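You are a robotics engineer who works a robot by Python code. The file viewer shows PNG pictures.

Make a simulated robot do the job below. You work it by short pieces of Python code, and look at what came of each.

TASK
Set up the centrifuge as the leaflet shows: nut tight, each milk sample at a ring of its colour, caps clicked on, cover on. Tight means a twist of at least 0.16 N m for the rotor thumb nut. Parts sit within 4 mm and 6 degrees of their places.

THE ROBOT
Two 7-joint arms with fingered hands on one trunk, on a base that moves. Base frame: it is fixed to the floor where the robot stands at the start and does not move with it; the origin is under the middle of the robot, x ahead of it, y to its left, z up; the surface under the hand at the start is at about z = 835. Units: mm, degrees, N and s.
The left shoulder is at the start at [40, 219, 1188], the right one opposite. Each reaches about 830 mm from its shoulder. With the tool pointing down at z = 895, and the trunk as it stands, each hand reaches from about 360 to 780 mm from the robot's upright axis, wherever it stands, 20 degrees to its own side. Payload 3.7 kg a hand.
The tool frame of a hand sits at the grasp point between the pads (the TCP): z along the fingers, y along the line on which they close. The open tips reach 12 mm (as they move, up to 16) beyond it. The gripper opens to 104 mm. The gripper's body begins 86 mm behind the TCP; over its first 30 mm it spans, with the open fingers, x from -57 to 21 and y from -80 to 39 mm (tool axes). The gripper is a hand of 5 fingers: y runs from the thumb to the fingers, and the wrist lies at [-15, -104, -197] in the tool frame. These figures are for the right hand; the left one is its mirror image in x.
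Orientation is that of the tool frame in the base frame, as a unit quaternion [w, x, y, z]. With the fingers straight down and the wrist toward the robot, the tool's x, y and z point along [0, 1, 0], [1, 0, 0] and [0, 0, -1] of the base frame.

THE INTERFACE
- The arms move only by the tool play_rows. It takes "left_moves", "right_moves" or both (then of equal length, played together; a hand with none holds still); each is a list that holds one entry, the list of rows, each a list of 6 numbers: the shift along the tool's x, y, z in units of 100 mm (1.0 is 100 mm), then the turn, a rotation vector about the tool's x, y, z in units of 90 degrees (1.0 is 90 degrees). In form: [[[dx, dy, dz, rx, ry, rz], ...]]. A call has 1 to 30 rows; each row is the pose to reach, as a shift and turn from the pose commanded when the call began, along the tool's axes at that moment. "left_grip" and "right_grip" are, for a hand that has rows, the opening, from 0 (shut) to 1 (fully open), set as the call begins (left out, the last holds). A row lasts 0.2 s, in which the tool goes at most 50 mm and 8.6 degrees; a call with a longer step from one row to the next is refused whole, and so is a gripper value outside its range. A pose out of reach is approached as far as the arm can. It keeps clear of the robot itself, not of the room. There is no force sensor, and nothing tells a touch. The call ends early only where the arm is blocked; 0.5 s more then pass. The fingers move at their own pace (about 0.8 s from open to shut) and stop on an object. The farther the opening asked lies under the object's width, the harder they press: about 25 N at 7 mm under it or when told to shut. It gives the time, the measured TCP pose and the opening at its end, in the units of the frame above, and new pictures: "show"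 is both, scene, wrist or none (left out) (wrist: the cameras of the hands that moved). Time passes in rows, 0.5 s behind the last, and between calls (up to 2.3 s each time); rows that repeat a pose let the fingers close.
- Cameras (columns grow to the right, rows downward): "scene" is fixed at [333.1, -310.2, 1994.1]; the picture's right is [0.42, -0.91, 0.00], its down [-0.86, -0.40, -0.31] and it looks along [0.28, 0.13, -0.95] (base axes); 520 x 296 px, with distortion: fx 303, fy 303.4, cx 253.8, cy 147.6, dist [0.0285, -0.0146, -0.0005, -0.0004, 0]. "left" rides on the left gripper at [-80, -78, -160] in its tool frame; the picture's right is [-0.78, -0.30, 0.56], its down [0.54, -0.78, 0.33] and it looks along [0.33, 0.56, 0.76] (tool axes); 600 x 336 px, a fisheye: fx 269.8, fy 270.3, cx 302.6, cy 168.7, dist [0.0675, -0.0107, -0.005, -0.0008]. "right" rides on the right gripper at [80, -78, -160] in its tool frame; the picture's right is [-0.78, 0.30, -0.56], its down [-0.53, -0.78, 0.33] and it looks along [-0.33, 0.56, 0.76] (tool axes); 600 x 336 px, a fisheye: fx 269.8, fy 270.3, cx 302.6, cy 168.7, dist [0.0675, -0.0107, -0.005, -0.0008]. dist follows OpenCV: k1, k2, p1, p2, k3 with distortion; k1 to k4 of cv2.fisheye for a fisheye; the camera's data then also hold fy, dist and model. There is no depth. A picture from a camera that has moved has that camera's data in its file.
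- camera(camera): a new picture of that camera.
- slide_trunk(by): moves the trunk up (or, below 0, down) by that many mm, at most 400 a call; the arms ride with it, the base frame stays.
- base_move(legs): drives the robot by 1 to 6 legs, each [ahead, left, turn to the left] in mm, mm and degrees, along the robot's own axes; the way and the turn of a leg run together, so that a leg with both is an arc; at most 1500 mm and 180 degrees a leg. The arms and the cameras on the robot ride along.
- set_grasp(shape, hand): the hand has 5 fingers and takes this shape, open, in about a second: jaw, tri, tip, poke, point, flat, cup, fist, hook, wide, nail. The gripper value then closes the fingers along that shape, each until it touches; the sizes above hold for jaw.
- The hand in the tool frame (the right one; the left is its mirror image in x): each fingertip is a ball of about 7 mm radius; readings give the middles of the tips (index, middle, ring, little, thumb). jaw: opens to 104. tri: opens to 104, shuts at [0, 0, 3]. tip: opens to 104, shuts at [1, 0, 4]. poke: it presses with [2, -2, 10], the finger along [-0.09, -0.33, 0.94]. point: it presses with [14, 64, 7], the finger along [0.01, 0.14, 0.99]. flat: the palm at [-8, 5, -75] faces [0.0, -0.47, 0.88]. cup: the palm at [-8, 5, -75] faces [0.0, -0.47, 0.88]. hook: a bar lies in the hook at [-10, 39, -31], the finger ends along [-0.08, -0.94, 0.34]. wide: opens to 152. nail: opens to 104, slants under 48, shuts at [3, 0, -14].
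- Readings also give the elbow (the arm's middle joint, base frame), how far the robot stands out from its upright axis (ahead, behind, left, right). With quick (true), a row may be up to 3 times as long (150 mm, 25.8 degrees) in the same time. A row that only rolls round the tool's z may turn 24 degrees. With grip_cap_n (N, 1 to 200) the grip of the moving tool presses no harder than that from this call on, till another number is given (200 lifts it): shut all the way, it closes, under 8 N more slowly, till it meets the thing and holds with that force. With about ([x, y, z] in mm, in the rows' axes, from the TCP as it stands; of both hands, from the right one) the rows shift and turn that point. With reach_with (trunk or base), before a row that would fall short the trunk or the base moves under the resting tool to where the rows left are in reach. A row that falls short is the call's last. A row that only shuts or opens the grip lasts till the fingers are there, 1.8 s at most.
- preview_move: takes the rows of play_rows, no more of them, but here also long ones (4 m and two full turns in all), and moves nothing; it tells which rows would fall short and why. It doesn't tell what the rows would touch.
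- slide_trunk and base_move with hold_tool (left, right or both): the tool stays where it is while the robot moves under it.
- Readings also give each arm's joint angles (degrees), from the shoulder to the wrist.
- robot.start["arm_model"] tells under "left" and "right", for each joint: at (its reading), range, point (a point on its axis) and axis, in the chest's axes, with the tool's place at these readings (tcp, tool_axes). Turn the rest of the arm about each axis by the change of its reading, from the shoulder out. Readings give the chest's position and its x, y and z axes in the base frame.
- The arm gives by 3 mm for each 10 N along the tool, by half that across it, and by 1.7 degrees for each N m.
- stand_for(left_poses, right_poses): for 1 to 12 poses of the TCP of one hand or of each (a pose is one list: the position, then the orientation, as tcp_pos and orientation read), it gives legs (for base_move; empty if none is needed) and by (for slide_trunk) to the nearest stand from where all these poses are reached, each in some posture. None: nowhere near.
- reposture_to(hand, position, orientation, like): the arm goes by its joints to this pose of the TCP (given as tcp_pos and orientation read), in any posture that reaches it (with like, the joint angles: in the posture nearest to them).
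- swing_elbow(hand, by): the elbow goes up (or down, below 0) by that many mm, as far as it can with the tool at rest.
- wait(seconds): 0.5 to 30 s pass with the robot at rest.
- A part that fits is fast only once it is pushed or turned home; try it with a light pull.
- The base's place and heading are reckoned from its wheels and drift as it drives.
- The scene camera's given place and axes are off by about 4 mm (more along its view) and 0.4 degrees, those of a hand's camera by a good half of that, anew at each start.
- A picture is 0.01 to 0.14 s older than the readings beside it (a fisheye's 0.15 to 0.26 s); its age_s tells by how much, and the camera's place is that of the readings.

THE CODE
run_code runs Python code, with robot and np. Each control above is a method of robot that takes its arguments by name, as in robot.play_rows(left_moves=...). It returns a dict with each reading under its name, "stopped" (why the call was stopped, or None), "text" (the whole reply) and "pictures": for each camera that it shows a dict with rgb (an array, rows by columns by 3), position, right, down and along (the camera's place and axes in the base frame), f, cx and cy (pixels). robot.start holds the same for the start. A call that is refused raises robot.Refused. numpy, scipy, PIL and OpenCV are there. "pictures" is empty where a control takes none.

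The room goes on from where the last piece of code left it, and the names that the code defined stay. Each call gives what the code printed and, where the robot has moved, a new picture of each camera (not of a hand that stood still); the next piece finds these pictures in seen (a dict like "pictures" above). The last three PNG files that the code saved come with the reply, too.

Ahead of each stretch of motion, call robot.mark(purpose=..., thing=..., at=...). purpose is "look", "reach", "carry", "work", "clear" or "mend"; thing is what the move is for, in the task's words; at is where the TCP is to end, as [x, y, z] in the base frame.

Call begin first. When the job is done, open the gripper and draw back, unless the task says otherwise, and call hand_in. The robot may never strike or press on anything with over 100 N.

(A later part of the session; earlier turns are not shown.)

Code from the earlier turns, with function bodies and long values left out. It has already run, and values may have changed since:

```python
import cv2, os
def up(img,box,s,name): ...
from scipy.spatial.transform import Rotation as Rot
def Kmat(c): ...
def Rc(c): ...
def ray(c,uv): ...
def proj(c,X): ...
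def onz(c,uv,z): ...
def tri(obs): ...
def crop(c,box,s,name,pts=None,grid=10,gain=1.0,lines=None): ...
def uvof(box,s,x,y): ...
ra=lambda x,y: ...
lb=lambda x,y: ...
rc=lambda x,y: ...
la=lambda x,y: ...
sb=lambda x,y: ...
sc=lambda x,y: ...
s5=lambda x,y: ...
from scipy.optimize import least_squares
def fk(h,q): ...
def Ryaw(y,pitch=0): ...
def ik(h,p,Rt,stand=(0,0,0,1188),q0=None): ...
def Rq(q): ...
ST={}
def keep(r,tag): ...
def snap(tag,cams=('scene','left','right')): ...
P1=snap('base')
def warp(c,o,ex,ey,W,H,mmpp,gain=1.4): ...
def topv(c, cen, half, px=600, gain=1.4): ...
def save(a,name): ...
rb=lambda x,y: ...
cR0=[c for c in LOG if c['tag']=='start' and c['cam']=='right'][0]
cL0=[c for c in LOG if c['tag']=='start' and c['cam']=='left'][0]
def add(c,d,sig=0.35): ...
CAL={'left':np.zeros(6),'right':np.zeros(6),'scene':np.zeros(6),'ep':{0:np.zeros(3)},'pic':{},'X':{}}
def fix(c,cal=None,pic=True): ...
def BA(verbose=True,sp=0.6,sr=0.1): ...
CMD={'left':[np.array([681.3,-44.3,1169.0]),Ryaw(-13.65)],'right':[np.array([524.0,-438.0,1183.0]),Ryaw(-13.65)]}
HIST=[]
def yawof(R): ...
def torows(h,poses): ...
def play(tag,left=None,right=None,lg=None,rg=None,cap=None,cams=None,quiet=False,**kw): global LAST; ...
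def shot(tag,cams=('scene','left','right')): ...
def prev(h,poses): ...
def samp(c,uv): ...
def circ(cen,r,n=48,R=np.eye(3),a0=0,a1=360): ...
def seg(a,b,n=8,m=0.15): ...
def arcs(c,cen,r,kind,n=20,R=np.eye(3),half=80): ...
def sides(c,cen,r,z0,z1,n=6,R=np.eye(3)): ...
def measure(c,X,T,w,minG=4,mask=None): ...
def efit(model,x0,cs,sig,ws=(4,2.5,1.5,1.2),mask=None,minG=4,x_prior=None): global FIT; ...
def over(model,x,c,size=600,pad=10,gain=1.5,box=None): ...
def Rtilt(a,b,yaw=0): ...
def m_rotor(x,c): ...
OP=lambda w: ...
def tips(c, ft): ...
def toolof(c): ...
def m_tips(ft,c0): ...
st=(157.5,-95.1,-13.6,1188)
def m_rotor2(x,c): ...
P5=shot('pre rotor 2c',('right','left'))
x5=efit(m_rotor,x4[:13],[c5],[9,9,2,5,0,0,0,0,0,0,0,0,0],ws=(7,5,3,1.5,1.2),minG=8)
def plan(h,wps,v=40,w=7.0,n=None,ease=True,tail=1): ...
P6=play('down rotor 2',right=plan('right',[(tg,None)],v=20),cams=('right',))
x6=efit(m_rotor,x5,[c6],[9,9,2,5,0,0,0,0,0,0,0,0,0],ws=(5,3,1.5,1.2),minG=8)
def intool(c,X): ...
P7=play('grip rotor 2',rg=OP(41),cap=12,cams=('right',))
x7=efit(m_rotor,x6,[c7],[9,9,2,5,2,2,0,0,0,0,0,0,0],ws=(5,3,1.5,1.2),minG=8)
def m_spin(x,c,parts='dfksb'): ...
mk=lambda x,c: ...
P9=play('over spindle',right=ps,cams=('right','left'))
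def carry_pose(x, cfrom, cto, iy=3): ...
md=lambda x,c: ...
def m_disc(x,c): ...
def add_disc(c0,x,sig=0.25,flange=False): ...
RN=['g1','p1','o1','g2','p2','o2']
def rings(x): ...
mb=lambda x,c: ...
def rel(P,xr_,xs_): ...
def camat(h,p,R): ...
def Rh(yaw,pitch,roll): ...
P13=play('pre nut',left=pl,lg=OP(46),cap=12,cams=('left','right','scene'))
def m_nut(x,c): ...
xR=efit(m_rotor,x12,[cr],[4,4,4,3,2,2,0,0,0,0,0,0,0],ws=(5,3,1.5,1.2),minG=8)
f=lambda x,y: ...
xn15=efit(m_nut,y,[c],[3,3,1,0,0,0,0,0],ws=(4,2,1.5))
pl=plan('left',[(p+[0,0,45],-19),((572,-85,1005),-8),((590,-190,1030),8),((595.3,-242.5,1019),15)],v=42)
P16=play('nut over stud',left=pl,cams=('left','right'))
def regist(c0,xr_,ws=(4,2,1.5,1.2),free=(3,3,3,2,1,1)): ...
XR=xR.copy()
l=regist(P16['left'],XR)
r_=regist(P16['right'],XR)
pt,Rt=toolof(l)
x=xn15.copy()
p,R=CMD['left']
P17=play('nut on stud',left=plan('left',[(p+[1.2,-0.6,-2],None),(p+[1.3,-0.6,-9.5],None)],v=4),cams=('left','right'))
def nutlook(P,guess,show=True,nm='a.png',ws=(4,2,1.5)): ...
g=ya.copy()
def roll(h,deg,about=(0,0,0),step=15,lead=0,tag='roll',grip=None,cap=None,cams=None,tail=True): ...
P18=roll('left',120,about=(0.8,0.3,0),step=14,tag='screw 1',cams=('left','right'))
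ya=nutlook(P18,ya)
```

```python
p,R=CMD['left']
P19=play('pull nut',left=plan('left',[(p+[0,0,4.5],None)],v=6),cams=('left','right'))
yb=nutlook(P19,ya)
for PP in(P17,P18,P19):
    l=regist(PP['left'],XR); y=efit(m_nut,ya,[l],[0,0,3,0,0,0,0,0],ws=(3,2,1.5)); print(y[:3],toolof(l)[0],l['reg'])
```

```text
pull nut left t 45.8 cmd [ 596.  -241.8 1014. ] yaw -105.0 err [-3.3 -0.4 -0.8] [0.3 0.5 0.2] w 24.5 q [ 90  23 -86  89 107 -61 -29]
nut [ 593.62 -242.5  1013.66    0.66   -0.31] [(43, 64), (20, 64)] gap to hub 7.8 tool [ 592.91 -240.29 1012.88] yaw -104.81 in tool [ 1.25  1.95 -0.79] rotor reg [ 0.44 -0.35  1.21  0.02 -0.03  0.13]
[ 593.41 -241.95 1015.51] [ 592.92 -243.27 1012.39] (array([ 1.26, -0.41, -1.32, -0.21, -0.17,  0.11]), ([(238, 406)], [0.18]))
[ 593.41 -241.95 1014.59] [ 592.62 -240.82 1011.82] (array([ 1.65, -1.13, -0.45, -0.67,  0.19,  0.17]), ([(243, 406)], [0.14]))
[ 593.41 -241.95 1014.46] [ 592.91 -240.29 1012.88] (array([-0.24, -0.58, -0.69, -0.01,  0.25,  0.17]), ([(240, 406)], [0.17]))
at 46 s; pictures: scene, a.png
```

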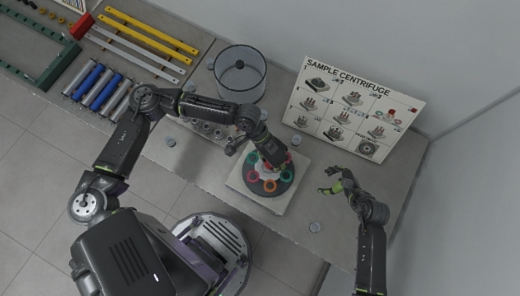

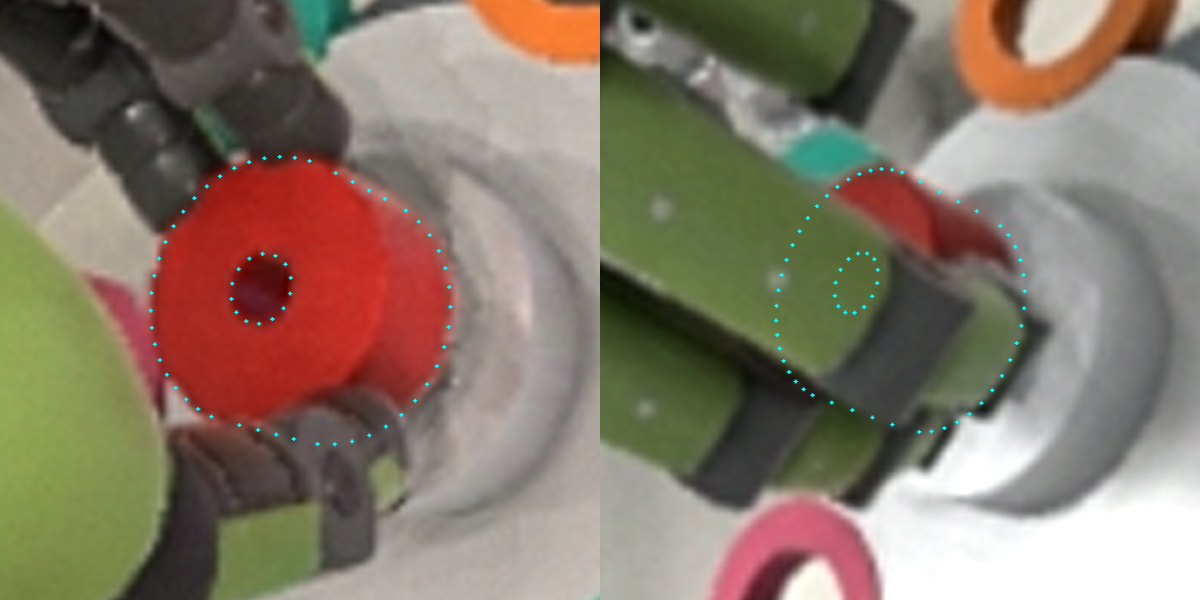

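```python
def roll(h,deg,about=(0,0,0),step=15,lead=0,tag='roll',grip=None,cap=None,cams=None,tail=True,shift=(0,0,0),feed=0):
    k=max(0,int(np.ceil(abs(deg)/step-1.3))); vel=np.r_[np.zeros(lead),.6,np.ones(k),.6,.15]
    if tail: vel=np.r_[vel,.002]
    ang=np.cumsum(vel)/vel.sum()*deg; p,R=CMD[h]; sh=R.T@np.array(shift,float)/100
    a={h+'_moves':[[[*map(float,sh),0,0,float(x/90)] for x in ang]]}
    if grip is not None: a[h+'_grip']=float(grip)
    if cap is not None: a['grip_cap_n']=cap
    if np.any(about): a['about']=[float(v) for v in about]
    r=robot.play_rows(**a); r['pictures']={}; keep(r,tag)
    R2=R@Rot.from_euler('z',deg,degrees=True).as_matrix(); ab=np.array(about,float); CMD[h]=[p+R@ab-R2@ab+shift,R2]
    e=np.array(r[h+'_tcp_pos'])-CMD[h][0]; er=np.degrees(Rot.from_matrix(Rq(r[h+'_orientation'])@R2.T).as_rotvec())
    HIST.append((h,tag,CMD[h][0].copy(),e,er,r[h+'_joint angles'],r['chest position']))
    print(tag,'t',r['t'],'cmd',CMD[h][0].round(1),'yaw',round(yawof(R2),1),'err',e.round(1),er.round(2),'w',r[h+'_width'],'q',np.round(r[h+'_joint angles']).astype(int),'tips',[r[h+'_fingertips'][i] for i in(0,1,4)])
    if r['stopped']: print('STOPPED',r['stopped'],r['text'])
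    if cams: return shot(tag,cams)
AB=(0.8,0.3,0)
def nutz(P):
    l=regist(P['left'],XR); g=ya.copy(); g[:2]=[593.5,-242.1]; g[3:5]=0; g[2]=NZ[-1]
    y=efit(m_nut,g,[l],[0,0,3,0,0,0,0,0],ws=(3,2,1.5)); NZ.append(y[2]); pt,Rt=toolof(l)
    print('  nut top',round(y[2],2),FIT['n'],'gap',round(y[2]-y[6]-XR[2]-XR[9],1),'tool',pt,round(yawof(Rt),2)); return y,l
NZ=[1014.5]
Pa=roll('left',-120,AB,step=21,lead=1,tag='back',grip=OP(40),shift=(0.4,-0.3,-4.5),cams=('left','right'))
ya=nutlook(Pa,ya)
Pb=roll('left',120,AB,step=17,lead=2,tag='screw 2',grip=OP(21),cams=('left',)); nutz(Pb)
```

```text
back t 48.0 cmd [ 597.  -243.4 1009.5] yaw 15.0 err [-1.   0.   1.1] [-0.25  0.05  0.37] w 40.9 q [  98    3  -96   96   66 -103  120] tips [[-9.5, 28.1, 3.9], [9.5, 28.2, 3.7], [0.2, -29.0, 2.8]]
nut [ 593.22 -241.86 1014.88    0.5    -0.3 ] [(51, 64), (56, 64)] gap to hub 9.1 tool [ 593.82 -243.68 1010.8 ] yaw 14.48 in tool [ 1.9  -0.14 -4.07] rotor reg [ 0.26  0.2   0.68 -0.   -0.01  0.13]
screw 2 t 51.2 cmd [ 596.4 -242.1 1009.5] yaw -105.0 err [-2.4  1.2  0.1] [0.26 0.2  0.07] w 26.4 q [ 88  23 -85  89 106 -61 -29] tips [[-8.7, 18.6, 4.9], [8.5, 20.4, 3.0], [-1.1, -20.7, 3.1]]
  nut top 1013.94 [(52, 64)] gap 8.1 tool [ 593.74 -239.89 1010.21] -104.11
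at 51 s; pictures: scene, a.png
```

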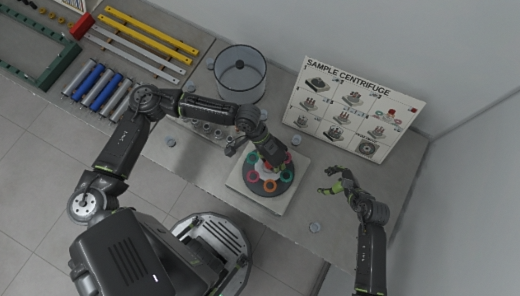

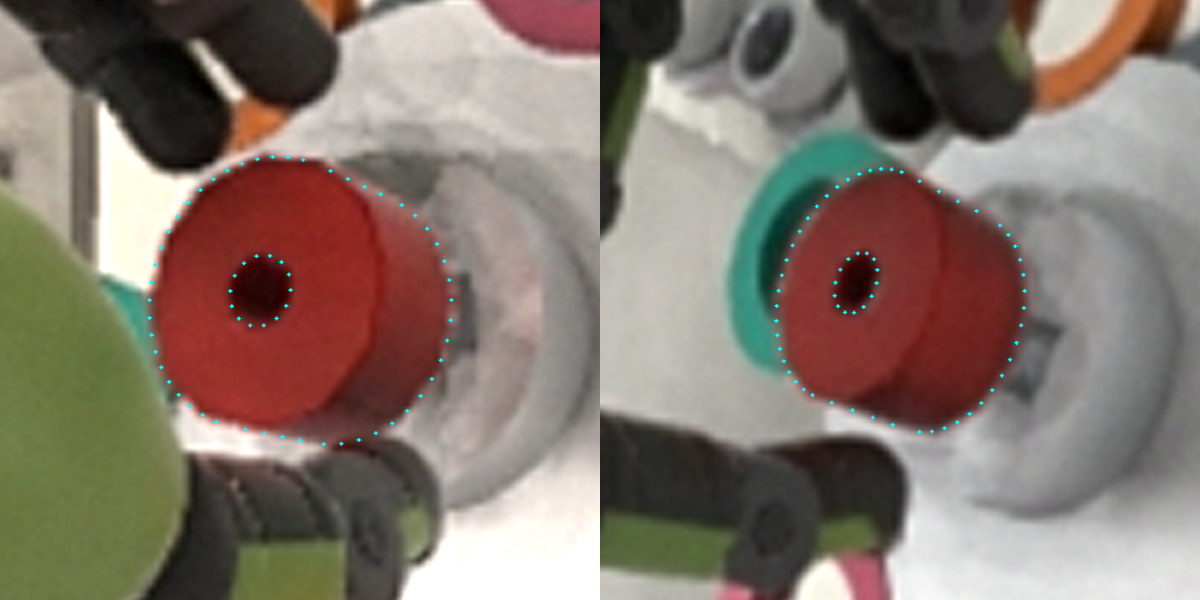

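```python
q=np.array(ST['left_joint angles'])
for y in range(-105,-181,-15):
    q,e=ik('left',CMD['left'][0],Ryaw(y),st,q0=q); print(y,q.round(),round(e,1),(Rot.from_euler('z',st[2],degrees=True).apply(fk('left',q)[2][3])+[st[0],st[1],st[3]]).round())
prev('left',[(CMD['left'][0],Ryaw(y)) for y in list(range(-120,-166,-15))+list(range(-150,31,15))])
```

```text
-105 [ 89.  22. -85.  88. 106. -62. -30.] 0.0 [ 562.  138. 1184.]
-120 [ 87.  18. -82.  79. 113. -71. -49.] 0.0 [ 563.  115. 1175.]
-135 [ 86.  13. -80.  70. 117. -81. -66.] 0.0 [ 562.   87. 1172.]
-150 [ 86.   7. -80.  61. 119. -92. -81.] 0.0 [ 558.   55. 1174.]
-165 [  87.    1.  -80.   51.  119. -102.  -96.] 0.0 [ 550.   21. 1179.]
-180 [  89.   -6.  -82.   41.  117. -111. -112.] 0.0 [ 538.  -13. 1186.]
every row is in reach
left fingertips at the last pose, as now bent (base frame): [[616.0, -240.0, 1006.0], [608.0, -224.0, 1007.0], [578.0, -222.0, 1076.0], [571.0, -212.0, 1081.0], [577.0, -253.0, 1008.0]]
at 51 s; pictures: scene
```

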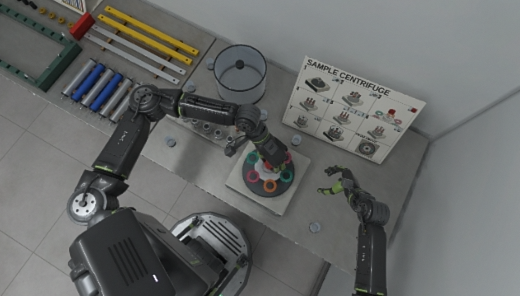

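```python
def stroke(k,back,fw=150,dz=-0.7):
    roll('left',-back,AB,step=22,lead=1,tag='back',grip=OP(38),shift=(0,0,dz),tail=False)
    Pb=roll('left',fw,AB,step=19,lead=2,tag='screw %d'%k,grip=OP(21),cams=('left',)); y,l=nutz(Pb); return Pb,y,l
Pb,y,l=stroke(3,135,dz=-0.6)
Pb,y,l=stroke(4,150)
Pb,y,l=stroke(5,150)
save(over(m_nut,y,l,600,gain=2,pad=25),'a.png'); print(l['reg'])
```

```text
back t 54.1 cmd [ 597.2 -243.4 1008.9] yaw 30.0 err [-0.2  0.6  1. ] [0.16 0.04 0.25] w 38.9 q [  99   -2  -97   89   72 -108  130] tips [[-9.4, 25.8, 4.2], [8.6, 27.4, 3.9], [0.0, -27.9, 2.4]]
screw 3 t 57.4 cmd [ 596.5 -241.9 1008.9] yaw -120.0 err [-3.3  0.4  1.7] [ 0.    0.   -0.02] w 27.2 q [ 88  19 -85  80 115 -68 -50] tips [[-7.8, 20.6, 3.8], [9.3, 20.6, 5.0], [-1.1, -20.6, 2.9]]
  nut top 1013.45 [(44, 64)] gap 7.6 tool [ 594.78 -240.15 1009.21] -118.77
back t 60.6 cmd [ 597.2 -243.4 1008.2] yaw 30.0 err [-0.6  0.7  1.9] [0.06 0.1  0.41] w 39.9 q [  98   -2  -96   89   71 -109  130] tips [[-8.7, 27.6, 4.5], [8.7, 27.5, 4.4], [-0.1, -28.0, 2.5]]
screw 4 t 64.0 cmd [ 596.5 -241.9 1008.2] yaw -120.0 err [-3.8  1.5  0.3] [0.2 0.3 0.2] w 27.7 q [ 87  19 -83  80 114 -70 -49] tips [[-8.2, 18.9, 2.8], [9.0, 19.5, 3.0], [-2.8, -21.2, 1.8]]
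  nut top 1013.07 [(42, 64)] gap 7.3 tool [ 593.7  -239.77 1008.83] -119.34
back t 67.2 cmd [ 597.2 -243.4 1007.5] yaw 30.0 err [-2.   0.7  1.8] [-0.2   0.11  0.16] w 40.5 q [  96   -1  -94   89   68 -110  130] tips [[-9.1, 26.8, 4.3], [9.6, 26.7, 3.6], [-0.3, -27.9, 3.2]]
screw 5 t 70.9 cmd [ 596.5 -241.9 1007.5] yaw -120.0 err [-2.1  1.6  0.7] [0.03 0.11 0.09] w 27.2 q [ 88  19 -84  80 114 -69 -49] tips [[-8.7, 19.2, 2.7], [9.4, 20.4, 4.0], [-1.4, -20.3, 1.4]]
  nut top 1012.55 [(48, 64)] gap 6.7 tool [ 593.94 -239.53 1007.74] -119.76
(array([ 0.78, -0.21,  0.42, -0.14,  0.19, -0.04]), ([(236, 406)], [0.16]))
at 71 s; pictures: scene, left, a.png
```

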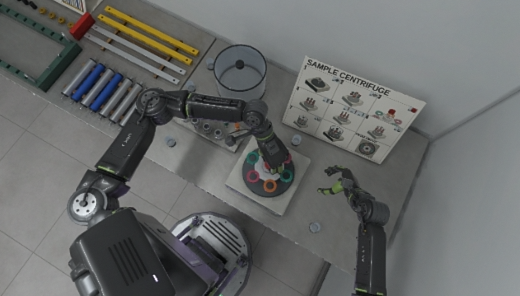

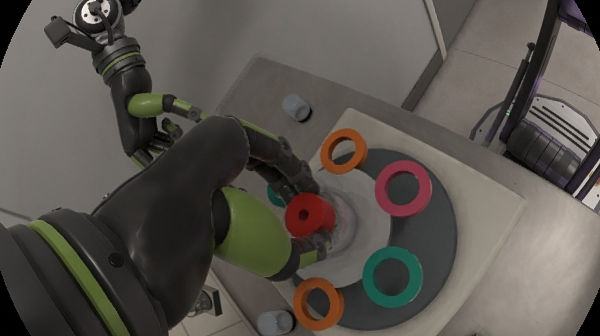

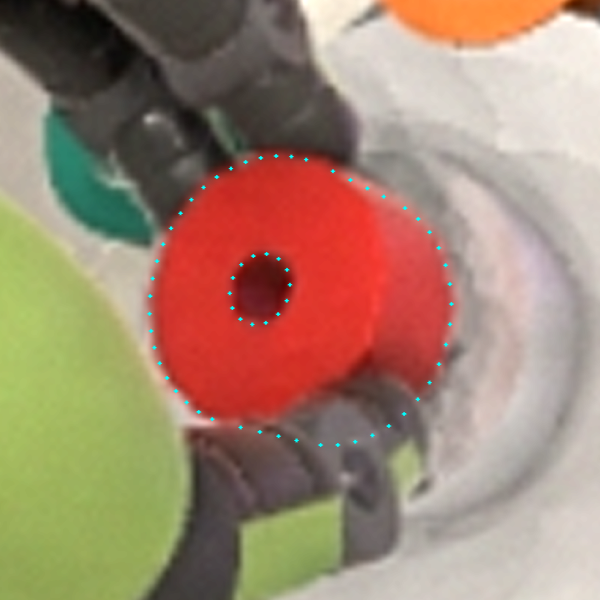

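```python
import io,contextlib
def quiet_stroke(k,dz=-0.5):
    b=io.StringIO()
    with contextlib.redirect_stdout(b): o=stroke(k,150,dz=dz)
    t=b.getvalue()
    if 'STOPPED' in t: print(t); raise RuntimeError
    L=t.strip().split('\n'); print(L[1][:120].split(' q ')[0],L[2]); return o
PB={}
for k in range(6,13):
    PB[k],y,l=quiet_stroke(k,dz=-0.35 if k<9 else -0.5)
    if NZ[-1]>NZ[-3]-0.3: print('no more descent'); break
save(over(m_nut,y,l,600,gain=2,pad=25),'a.png'); print(l['reg'])
```

```text
screw 6 t 77.7 cmd [ 596.5 -241.9 1007.1] yaw -120.0 err [-3.6 -0.7  1.1] [ 0.    0.   -0.13] w 26.8   nut top 1012.14 [(42, 64)] gap 6.3 tool [ 593.42 -239.87 1007.62] -119.73
screw 7 t 84.4 cmd [ 596.5 -241.9 1006.8] yaw -120.0 err [-2.1 -0.4  0.5] [-0.03 -0.11 -0.02] w 25.2   nut top 1011.49 [(45, 64)] gap 5.7 tool [ 594.21 -240.69 1007.28] -119.85
screw 8 t 91.1 cmd [ 596.5 -241.9 1006.4] yaw -120.0 err [-1.6  0.8  0.6] [-0.05  0.25  0.09] w 25.8   nut top 1010.85 [(48, 64)] gap 5.0 tool [ 594.68 -239.74 1007.22] -119.53
screw 9 t 97.9 cmd [ 596.5 -241.9 1005.9] yaw -120.0 err [-4.4  0.7  0.6] [ 0.36  0.02 -0.13] w 24.6   nut top 1010.56 [(44, 64)] gap 4.8 tool [ 593.6  -239.59 1006.26] -119.89
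screw 10 t 104.6 cmd [ 596.5 -241.9 1005.4] yaw -120.0 err [-4.1  1.6 -0.8] [ 0.36  0.02 -0.27] w 25.1   nut top 1009.92 [(43, 64)] gap 4.1 tool [ 593.34 -239.57 1005.74] -119.57
screw 11 t 111.1 cmd [ 596.5 -241.9 1004.9] yaw -120.0 err [-7.4 -0.   2.2] [-0.16  0.28  0.09] w 19.7   nut top 1009.72 [(30, 64)] gap 3.9 tool [ 590.07 -241.06 1005.85] -119.84
screw 12 t 118.1 cmd [ 596.5 -241.9 1004.4] yaw -120.0 err [-10.2  -1.5   2.2] [-0.1   0.5  -0.13] w 20.5   nut top 1010.06 [(20, 64)] gap 4.3 tool [ 585.93 -242.1  1006.37] -120.09
no more descent
(array([ 1.87, -0.56, -0.07, -0.09, -0.07, -0.13]), ([(238, 406)], [0.15]))
at 118 s; pictures: scene, left, a.png
```

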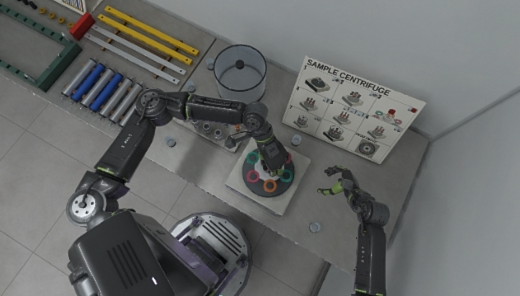

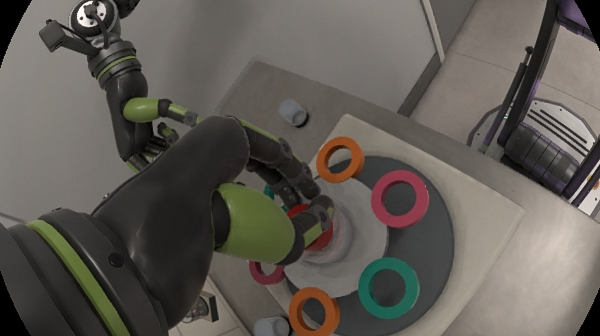

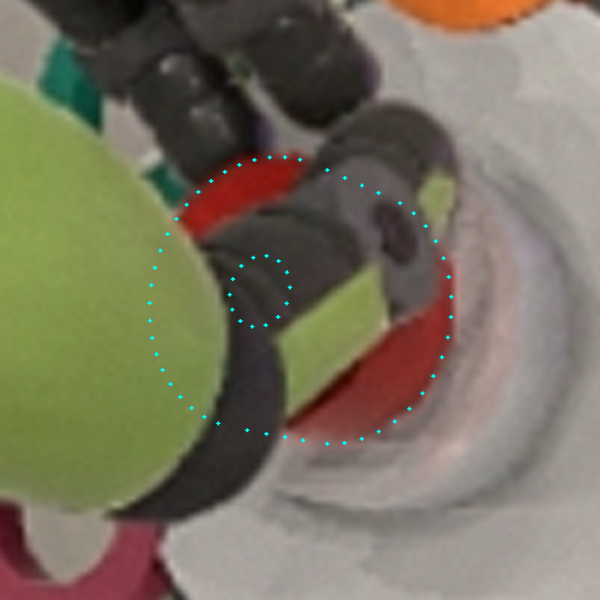

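```python
print(LAST['text'] if False else '', ST['left_fingertips'],ST['left_width'])
Pn=shot('check nut',('right','scene'))
r_=regist(Pn['right'],XR); print(r_['reg'])
ims=[over(m_nut,y,regist(PB[k]['left'],XR),450,gain=2,pad=30) for k in(10,11,12)]
save(np.hstack(ims),'a.png')
crop(Pn['right'],(40,120,220,300),6,'b.png',gain=1.6)
```

```text
[[-7.6, 18.4, 4.5], [9.0, 18.5, 3.6], [25.6, -7.3, -55.6], [36.4, -7.5, -62.9], [-14.9, -0.7, -2.6]] 20.5
(array([-0.88, -0.79,  0.23,  0.05, -0.09,  0.25]), ([(250, 406)], [0.12]))
at 118 s; pictures: a.png, b.png
```

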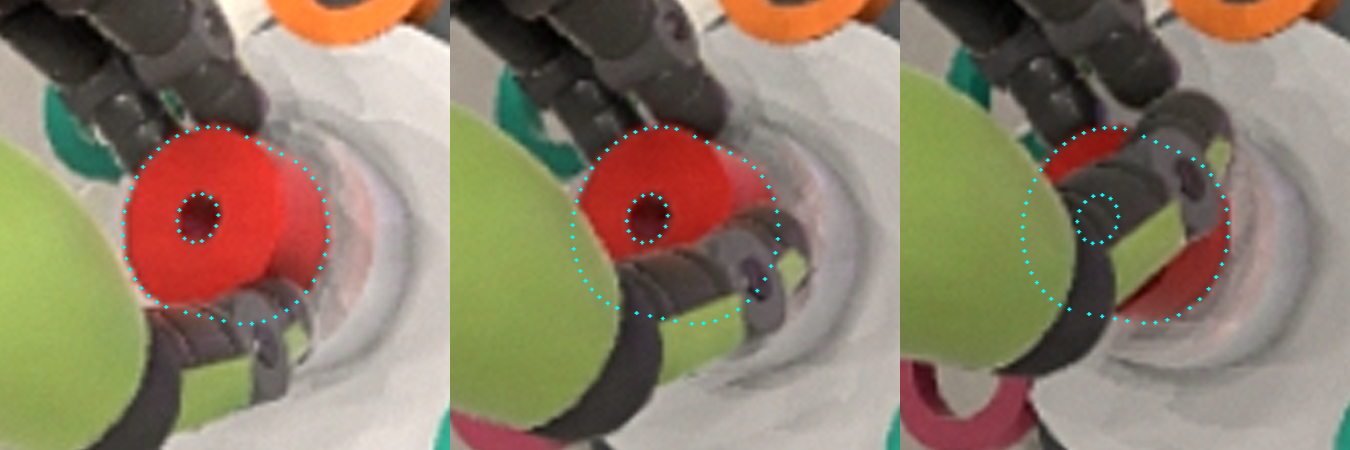

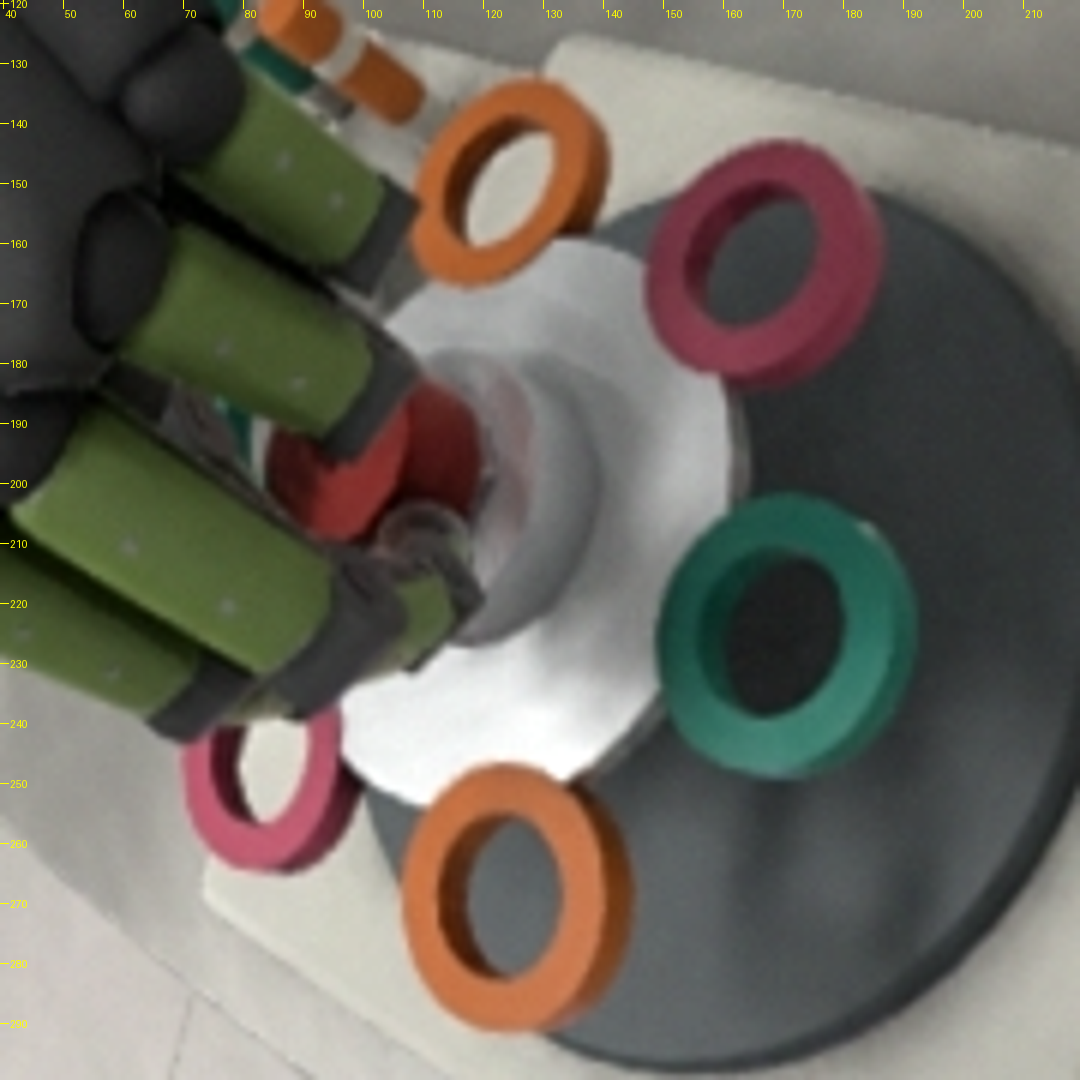

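```python
p,R=CMD['left']
Po=play('release nut',left=[(p,R)]*3,lg=OP(44),cams=('left','right'))
def regist2(c0):
    c=regist(c0,XR); 
    return c
for PP in(PB[9],PB[10],PB[11],PB[12],Po):
    l=regist(PP['left'],XR,ws=(4,2,1.5,1.2,1)); pt,Rt=toolof(l); print(pt,round(yawof(Rt),2),np.degrees(Rt[:2,2]),l['reg'][1])
print(ST['left_fingertips'])
ya[2]=1009.7; ya=nutlook(Po,ya)
# table height: fit rotor on the table again with the present calibration
for PP,xx in((P5,x5),(P6,x6),(P7,x7)): print(efit(m_rotor,xx,[fix(PP['right'])],[9,9,9,5,0,0,0,0,0,0,0,0,0],ws=(5,3,1.5,1.2),minG=8)[:4])
```

```text
release nut left t 120.1 cmd [ 596.5 -241.9 1004.4] yaw -120.0 err [-1.3  0.2  1. ] [-0.1  0.3  0.1] w 46.9 q [ 88  19 -85  80 114 -69 -50]
[ 593.6  -239.58 1006.27] -119.89 [-0.1   0.29] ([(231, 406)], [0.15])
[ 593.34 -239.57 1005.74] -119.57 [0.03 0.3 ] ([(235, 406)], [0.16])
[ 590.06 -241.05 1005.86] -119.84 [-0.11 -0.21] ([(239, 406)], [0.14])
[ 585.92 -242.1  1006.37] -120.09 [-0.62  0.31] ([(240, 406)], [0.14])
[ 595.38 -240.9  1005.39] -119.74 [-0.04  0.09] ([(243, 406)], [0.17])
[[-8.7, 30.0, 3.0], [8.8, 30.6, 3.8], [25.5, -6.6, -55.0], [36.0, -7.5, -61.0], [0.0, -30.9, 3.1]]
nut [ 593.2  -241.71 1010.27   -1.1     0.92] [(56, 64), (34, 64)] gap to hub 4.5 tool [ 595.38 -240.89 1005.39] yaw -119.74 in tool [-1.5   1.79 -4.88] rotor reg [ 0.33 -1.17  0.45  0.08  0.04  0.14]
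[ 694.99 -651.81  846.08  -69.58]
[ 697.11 -650.92  844.88  -69.42]
[ 696.75 -651.55  845.49  -69.09]
at 120 s; pictures: scene, left, a.png
```

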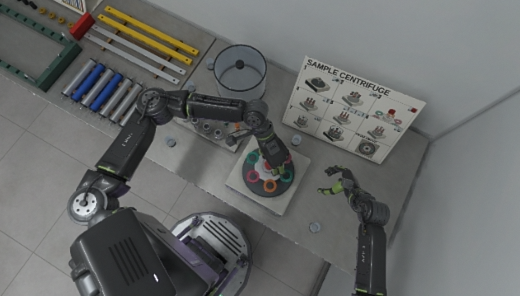

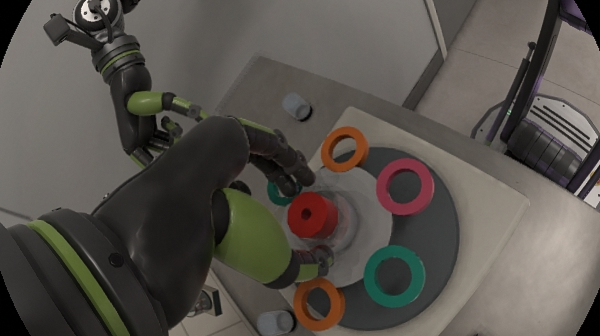

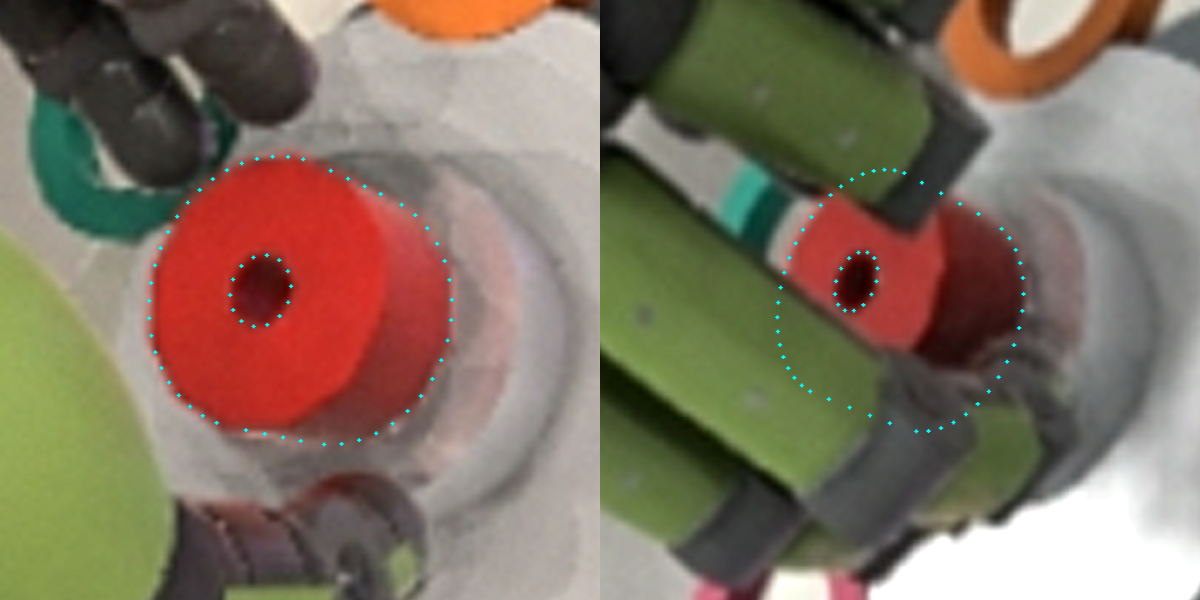

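```python
def m_poly(x,c):
    o=np.array(x[:3]); K=[o+x[4]*np.array([np.cos(np.radians(x[3]+30*k)),np.sin(np.radians(x[3]+30*k)),0]) for k in range(13)]
    return [seg(K[k],K[k+1],5,0.12) for k in range(12)]+[circ(o,4.3,14)]
def phase(l,z):
    y=efit(m_nut,[593.4,-242,z,0,0,16.44,17.77,4.3],[l],[2,2,0,0,0,0,0,0],ws=(3,2,1.5))
    X,T=circ(y[:3],16.4,180); uv,nn,w=measure(l,X,T,1.5,minG=3); Q=onz(l,uv,z)-y[:3]; rr=np.hypot(Q[:,0],Q[:,1]); a=np.arctan2(Q[:,1],Q[:,0])
    ok=(w>0)&(np.abs(rr-16.4)<1.0); out={}
    for n in(10,12,14,16):
        A=np.c_[np.ones(180),np.cos(a),np.sin(a),np.cos(2*a),np.sin(2*a),np.cos(n*a),np.sin(n*a)]
        s=least_squares(lambda b:(A@b-rr)[ok]*w[ok],np.r_[16.4,np.zeros(6)],loss='cauchy',f_scale=.15).x
        out[n]=(round(np.hypot(s[5],s[6]),2),round(np.degrees(np.arctan2(s[6],s[5]))/n%(360/n),1))
    return out
for nm,PP,z in[(k,PB[k],NZ[k-1]) for k in(6,7,8,9,10,11)]+[('now',Po,1009.8)]:
    l=regist(PP['left'],XR); g=ya.copy(); g[:2]=[593.5,-242.1]; g[3:5]=0; g[2]=z
    y=efit(m_nut,g,[l],[0,0,3,0,0,0,0,0],ws=(3,2,1.5)); print(nm,round(y[2],2),phase(l,y[2]))
print(np.round(NZ,2))
save(np.hstack([topv(regist(PP['left'],XR),(593.4,-242,1010),24,450,2) for PP in(PB[10],PB[11],Po)]),'a.png')
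```

```text
6 1012.14 {10: (np.float64(0.05), np.float64(13.4)), 12: (np.float64(0.14), np.float64(11.4)), 14: (np.float64(0.12), np.float64(11.9)), 16: (np.float64(0.01), np.float64(1.9))}
7 1011.49 {10: (np.float64(0.12), np.float64(10.6)), 12: (np.float64(0.15), np.float64(13.8)), 14: (np.float64(0.1), np.float64(11.6)), 16: (np.float64(0.02), np.float64(11.1))}
8 1010.85 {10: (np.float64(0.01), np.float64(26.2)), 12: (np.float64(0.13), np.float64(16.4)), 14: (np.float64(0.07), np.float64(10.7)), 16: (np.float64(0.07), np.float64(6.9))}
9 1010.56 {10: (np.float64(0.1), np.float64(15.4)), 12: (np.float64(0.15), np.float64(22.1)), 14: (np.float64(0.1), np.float64(15.0)), 16: (np.float64(0.03), np.float64(3.0))}
10 1009.92 {10: (np.float64(0.06), np.float64(9.1)), 12: (np.float64(0.24), np.float64(28.1)), 14: (np.float64(0.1), np.float64(15.4)), 16: (np.float64(0.06), np.float64(17.0))}
11 1009.72 {10: (np.float64(0.13), np.float64(15.9)), 12: (np.float64(0.2), np.float64(18.9)), 14: (np.float64(0.09), np.float64(25.7)), 16: (np.float64(0.08), np.float64(19.9))}
now 1009.75 {10: (np.float64(0.15), np.float64(7.2)), 12: (np.float64(0.14), np.float64(20.6)), 14: (np.float64(0.08), np.float64(17.4)), 16: (np.float64(0.09), np.float64(17.1))}
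[1014.5  1013.94 1013.45 1013.07 1012.55 1012.14 1011.49 1010.85 1010.56 1009.92 1009.72 1010.06]
at 120 s; pictures: a.png
```

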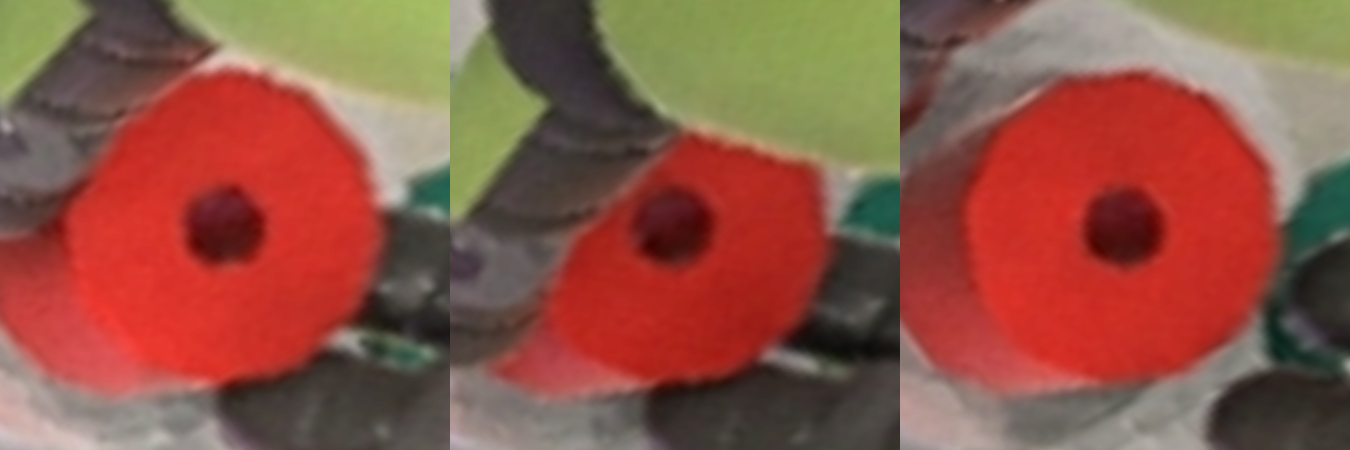

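```python
roll('left',-60,AB,step=22,tag='back',shift=(-1.3,0,-0.5),grip=OP(38),tail=False)
Pg=play('firm grip',lg=OP(18),cap=22,cams=('left',)); tg_=ST['left_fingertips']
Pt=roll('left',16,AB,step=6,tag='twist',cams=('left',)); tt_=ST['left_fingertips']
r=robot.wait(seconds=0.5); keep(r,'w'); Pt2=shot('twist2',('left',)); print(r['left_tcp_pos'],r['left_orientation'],r['left_fingertips'])
for PP in(Pg,Pt,Pt2):
    l=regist(PP['left'],XR,ws=(4,2,1.5,1.2,1)); pt,Rt=toolof(l); print(pt,round(yawof(Rt),2),np.degrees(Rt[:2,2]),l['reg'][1],phase(l,1009.75)[12])
print(tg_)
save(np.hstack([topv(regist(PP['left'],XR),(593.4,-242,1009.75),28,450,2) for PP in(Pg,Pt,Pt2)]),'a.png')
```

```text
back t 121.6 cmd [ 594.9 -242.7 1003.9] yaw -60.0 err [ 1.3 -0.9  1.2] [-0.06  0.22  0.38] w 40.2 q [ 102   24 -101  106   73  -52   46] tips [[-8.3, 26.4, 4.2], [8.3, 25.5, 4.7], [0.2, -27.7, 3.4]]
firm grip left t 122.7 cmd [ 594.9 -242.7 1003.9] yaw -60.0 err [ 1.1 -0.9  1.2] [0.1 0.3 0.4] w 26.6 q [ 102   24 -101  106   73  -52   46]
twist t 124.4 cmd [ 594.9 -242.5 1003.9] yaw -76.0 err [0.1 0.3 1. ] [0.09 0.24 0.25] w 23.7 q [ 100   25 -100  102   86  -47   18] tips [[-8.1, 18.0, 4.8], [9.0, 18.4, 3.3], [-3.8, -20.7, 3.4]]
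[593.6, -242.3, 1005.3] [-0.001, 0.992, 0.125, -0.002] [[-9.8, 17.4, 4.2], [9.9, 18.2, 3.8], [24.6, -4.0, -66.2], [36.6, -5.7, -70.5], [-2.8, -21.3, 3.1]]
[ 593.53 -242.21 1005.38] -59.55 [-0.14  0.17] ([(222, 406)], [0.14]) (np.float64(0.17), np.float64(23.2))
[ 593.05 -240.68 1005.1 ] -75.51 [-0.14  0.22] ([(239, 406)], [0.16]) (np.float64(0.26), np.float64(23.8))
[ 592.25 -240.67 1004.89] -75.46 [-0.28  0.19] ([(237, 406)], [0.15]) (np.float64(0.22), np.float64(21.2))
[[-8.7, 18.4, 3.3], [9.1, 18.8, 4.5], [24.9, -6.9, -57.2], [35.9, -8.0, -63.1], [-0.6, -22.6, 2.9]]
at 125 s; pictures: scene, left, a.png
```

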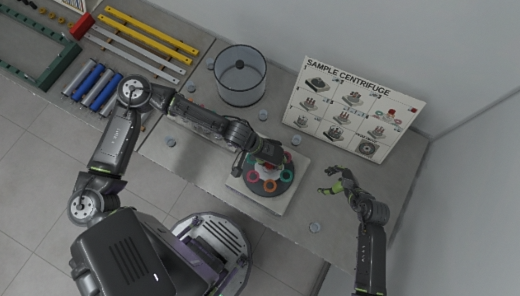

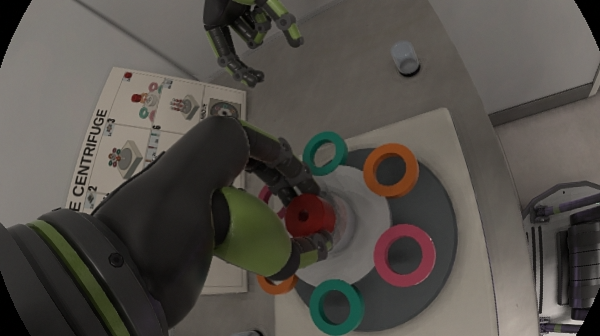

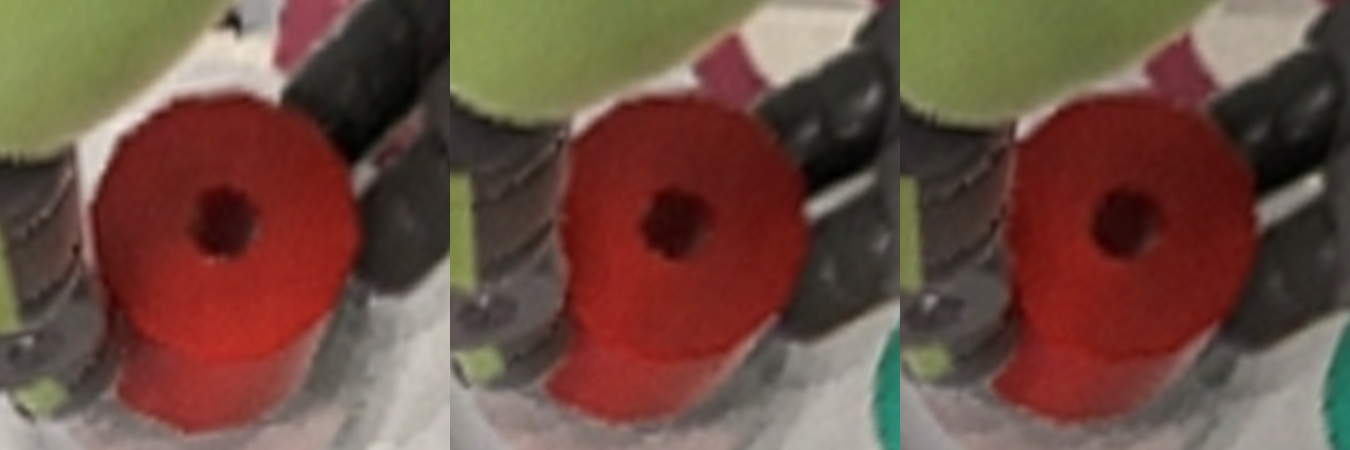

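```python
Pt3=roll('left',16,AB,step=6,tag='twist 2',cams=('left',))
for PP in(Pt2,Pt3):
    l=regist(PP['left'],XR,ws=(4,2,1.5,1.2,1)); pt,Rt=toolof(l); print(pt,round(yawof(Rt),2),np.degrees(Rt[:2,2]),l['reg'][1],phase(l,1009.75)[12])
save(np.hstack([topv(regist(PP['left'],XR),(593.4,-242,1009.75),28,450,2) for PP in(Pg,Pt2,Pt3)]),'a.png')
```

```text
twist 2 t 126.5 cmd [ 595.  -242.2 1003.9] yaw -92.0 err [-1.4 -0.2  1.3] [0.   0.23 0.85] w 24.0 q [ 95  25 -95  96 100 -50  -9] tips [[-8.0, 18.7, 4.5], [9.9, 17.0, 2.8], [-6.1, -20.7, 3.2]]
[ 592.25 -240.67 1004.89] -75.46 [-0.28  0.19] ([(237, 406)], [0.15]) (np.float64(0.22), np.float64(21.2))
[ 592.6  -240.96 1004.84] -91.08 [-0.15  0.07] ([(239, 406)], [0.15]) (np.float64(0.2), np.float64(24.8))
at 127 s; pictures: scene, left, a.png
```

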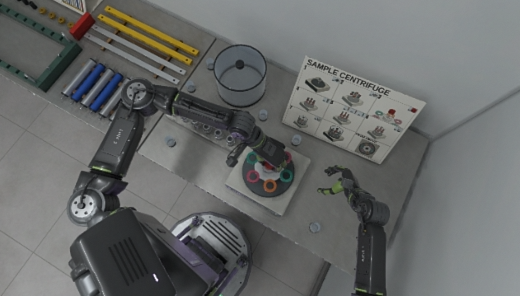

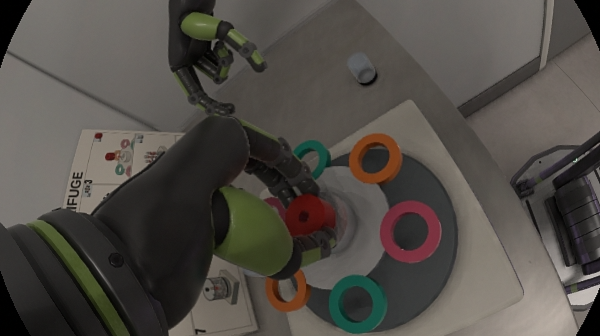

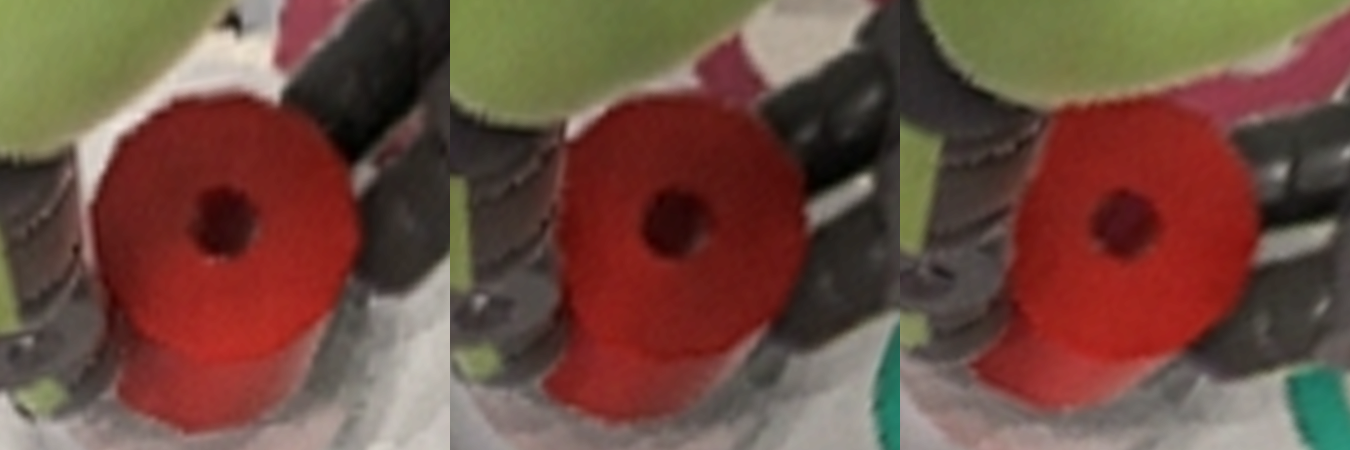

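```python
Ph=shot('hand',('right',))
p,R=CMD['left']
robot.mark(purpose='clear',thing='rotor thumb nut',at=[595,-242,1050])
Po2=play('release nut',left=[(p,R)]*3,lg=OP(40),cap=10,cams=('left',))
l=regist(Po2['left'],XR,ws=(4,2,1.5,1.2,1)); pt,Rt=toolof(l); print(pt,round(yawof(Rt),2),np.degrees(Rt[:2,2]),l['reg'][1],phase(l,1009.75)[12])
# bucket: x,y,ztop,tiltx,tilty, ri, neck r, neck h, collar r, collar h, body r, length
def m_buck(x,c,low=45,bottom=False):
    R=Rtilt(x[3],x[4]); o=np.array(x[:3]); Z=R[:,2]
    e=[circ(o,x[5],24,R),circ(o,x[6],24,R),arcs(c,o-Z*x[7],x[8],'near',14,R,95),arcs(c,o-Z*(x[7]+x[9]),x[8],'near',12,R,70),sides(c,o,x[8],-x[7]-x[9],-x[7],3,R),sides(c,o,x[10],-low,-x[7]-x[9]-12,6,R)]
    if bottom: e.append(arcs(c,o-Z*x[11],x[10],'near',12,R,70))
    return e
xb=np.r_[CAL['X']['b6'],0,0,8.5,11.5,10,15.5,10,12.5,52]
CS=[fix(cR0),fix(cL0),fix(P1['right']),fix(P9['right']),fix(P5['left'])]
xb=efit(lambda x,c:m_buck(x,c,50,True),xb,CS,[1,1,1,1,1,2,2,3,2,3,2,3],ws=(2.5,1.5,1.2)); print(xb,FIT['n'],FIT['sd'])
mbb=lambda x,c:m_buck(x,c,50,True)
save(np.vstack([np.hstack([over(mbb,xb,c,450,gain=1.7,pad=5) for c in CS[:3]]),np.hstack([over(mbb,xb,c,450,gain=1.7,pad=5) for c in CS[3:]+[fix(P13['right'])]])]),'a.png')
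save(np.hstack([np.clip(cv2.resize(PP['right']['rgb'][60:300,:180],None,fx=3.3,fy=3.3,interpolation=cv2.INTER_CUBIC)*1.7,0,255).astype(np.uint8) for PP in(P16,Ph)]),'b.png')
```

```text
release nut left t 128.1 cmd [ 595.  -242.2 1003.9] yaw -92.0 err [-0.9 -0.5  1.3] [0.  0.2 0.1] w 43.2 q [ 95  25 -94  95 100 -51 -11]
[ 593.02 -241.26 1004.91] -91.83 [-0.07  0.03] ([(248, 406)], [0.16]) (np.float64(0.16), np.float64(21.3))
[642.74 -59.21 916.26   0.09   0.56   9.6    9.6   15.31  15.93  -0.23  13.37  52.85] [(72, 104), (81, 104), (84, 104), (75, 104), (49, 104)] [0.08 0.06 0.16 0.18 0.23 0.06 0.06 0.54 0.11 0.64 0.14 0.43]
at 128 s; pictures: scene, left, a.png, b.png
```

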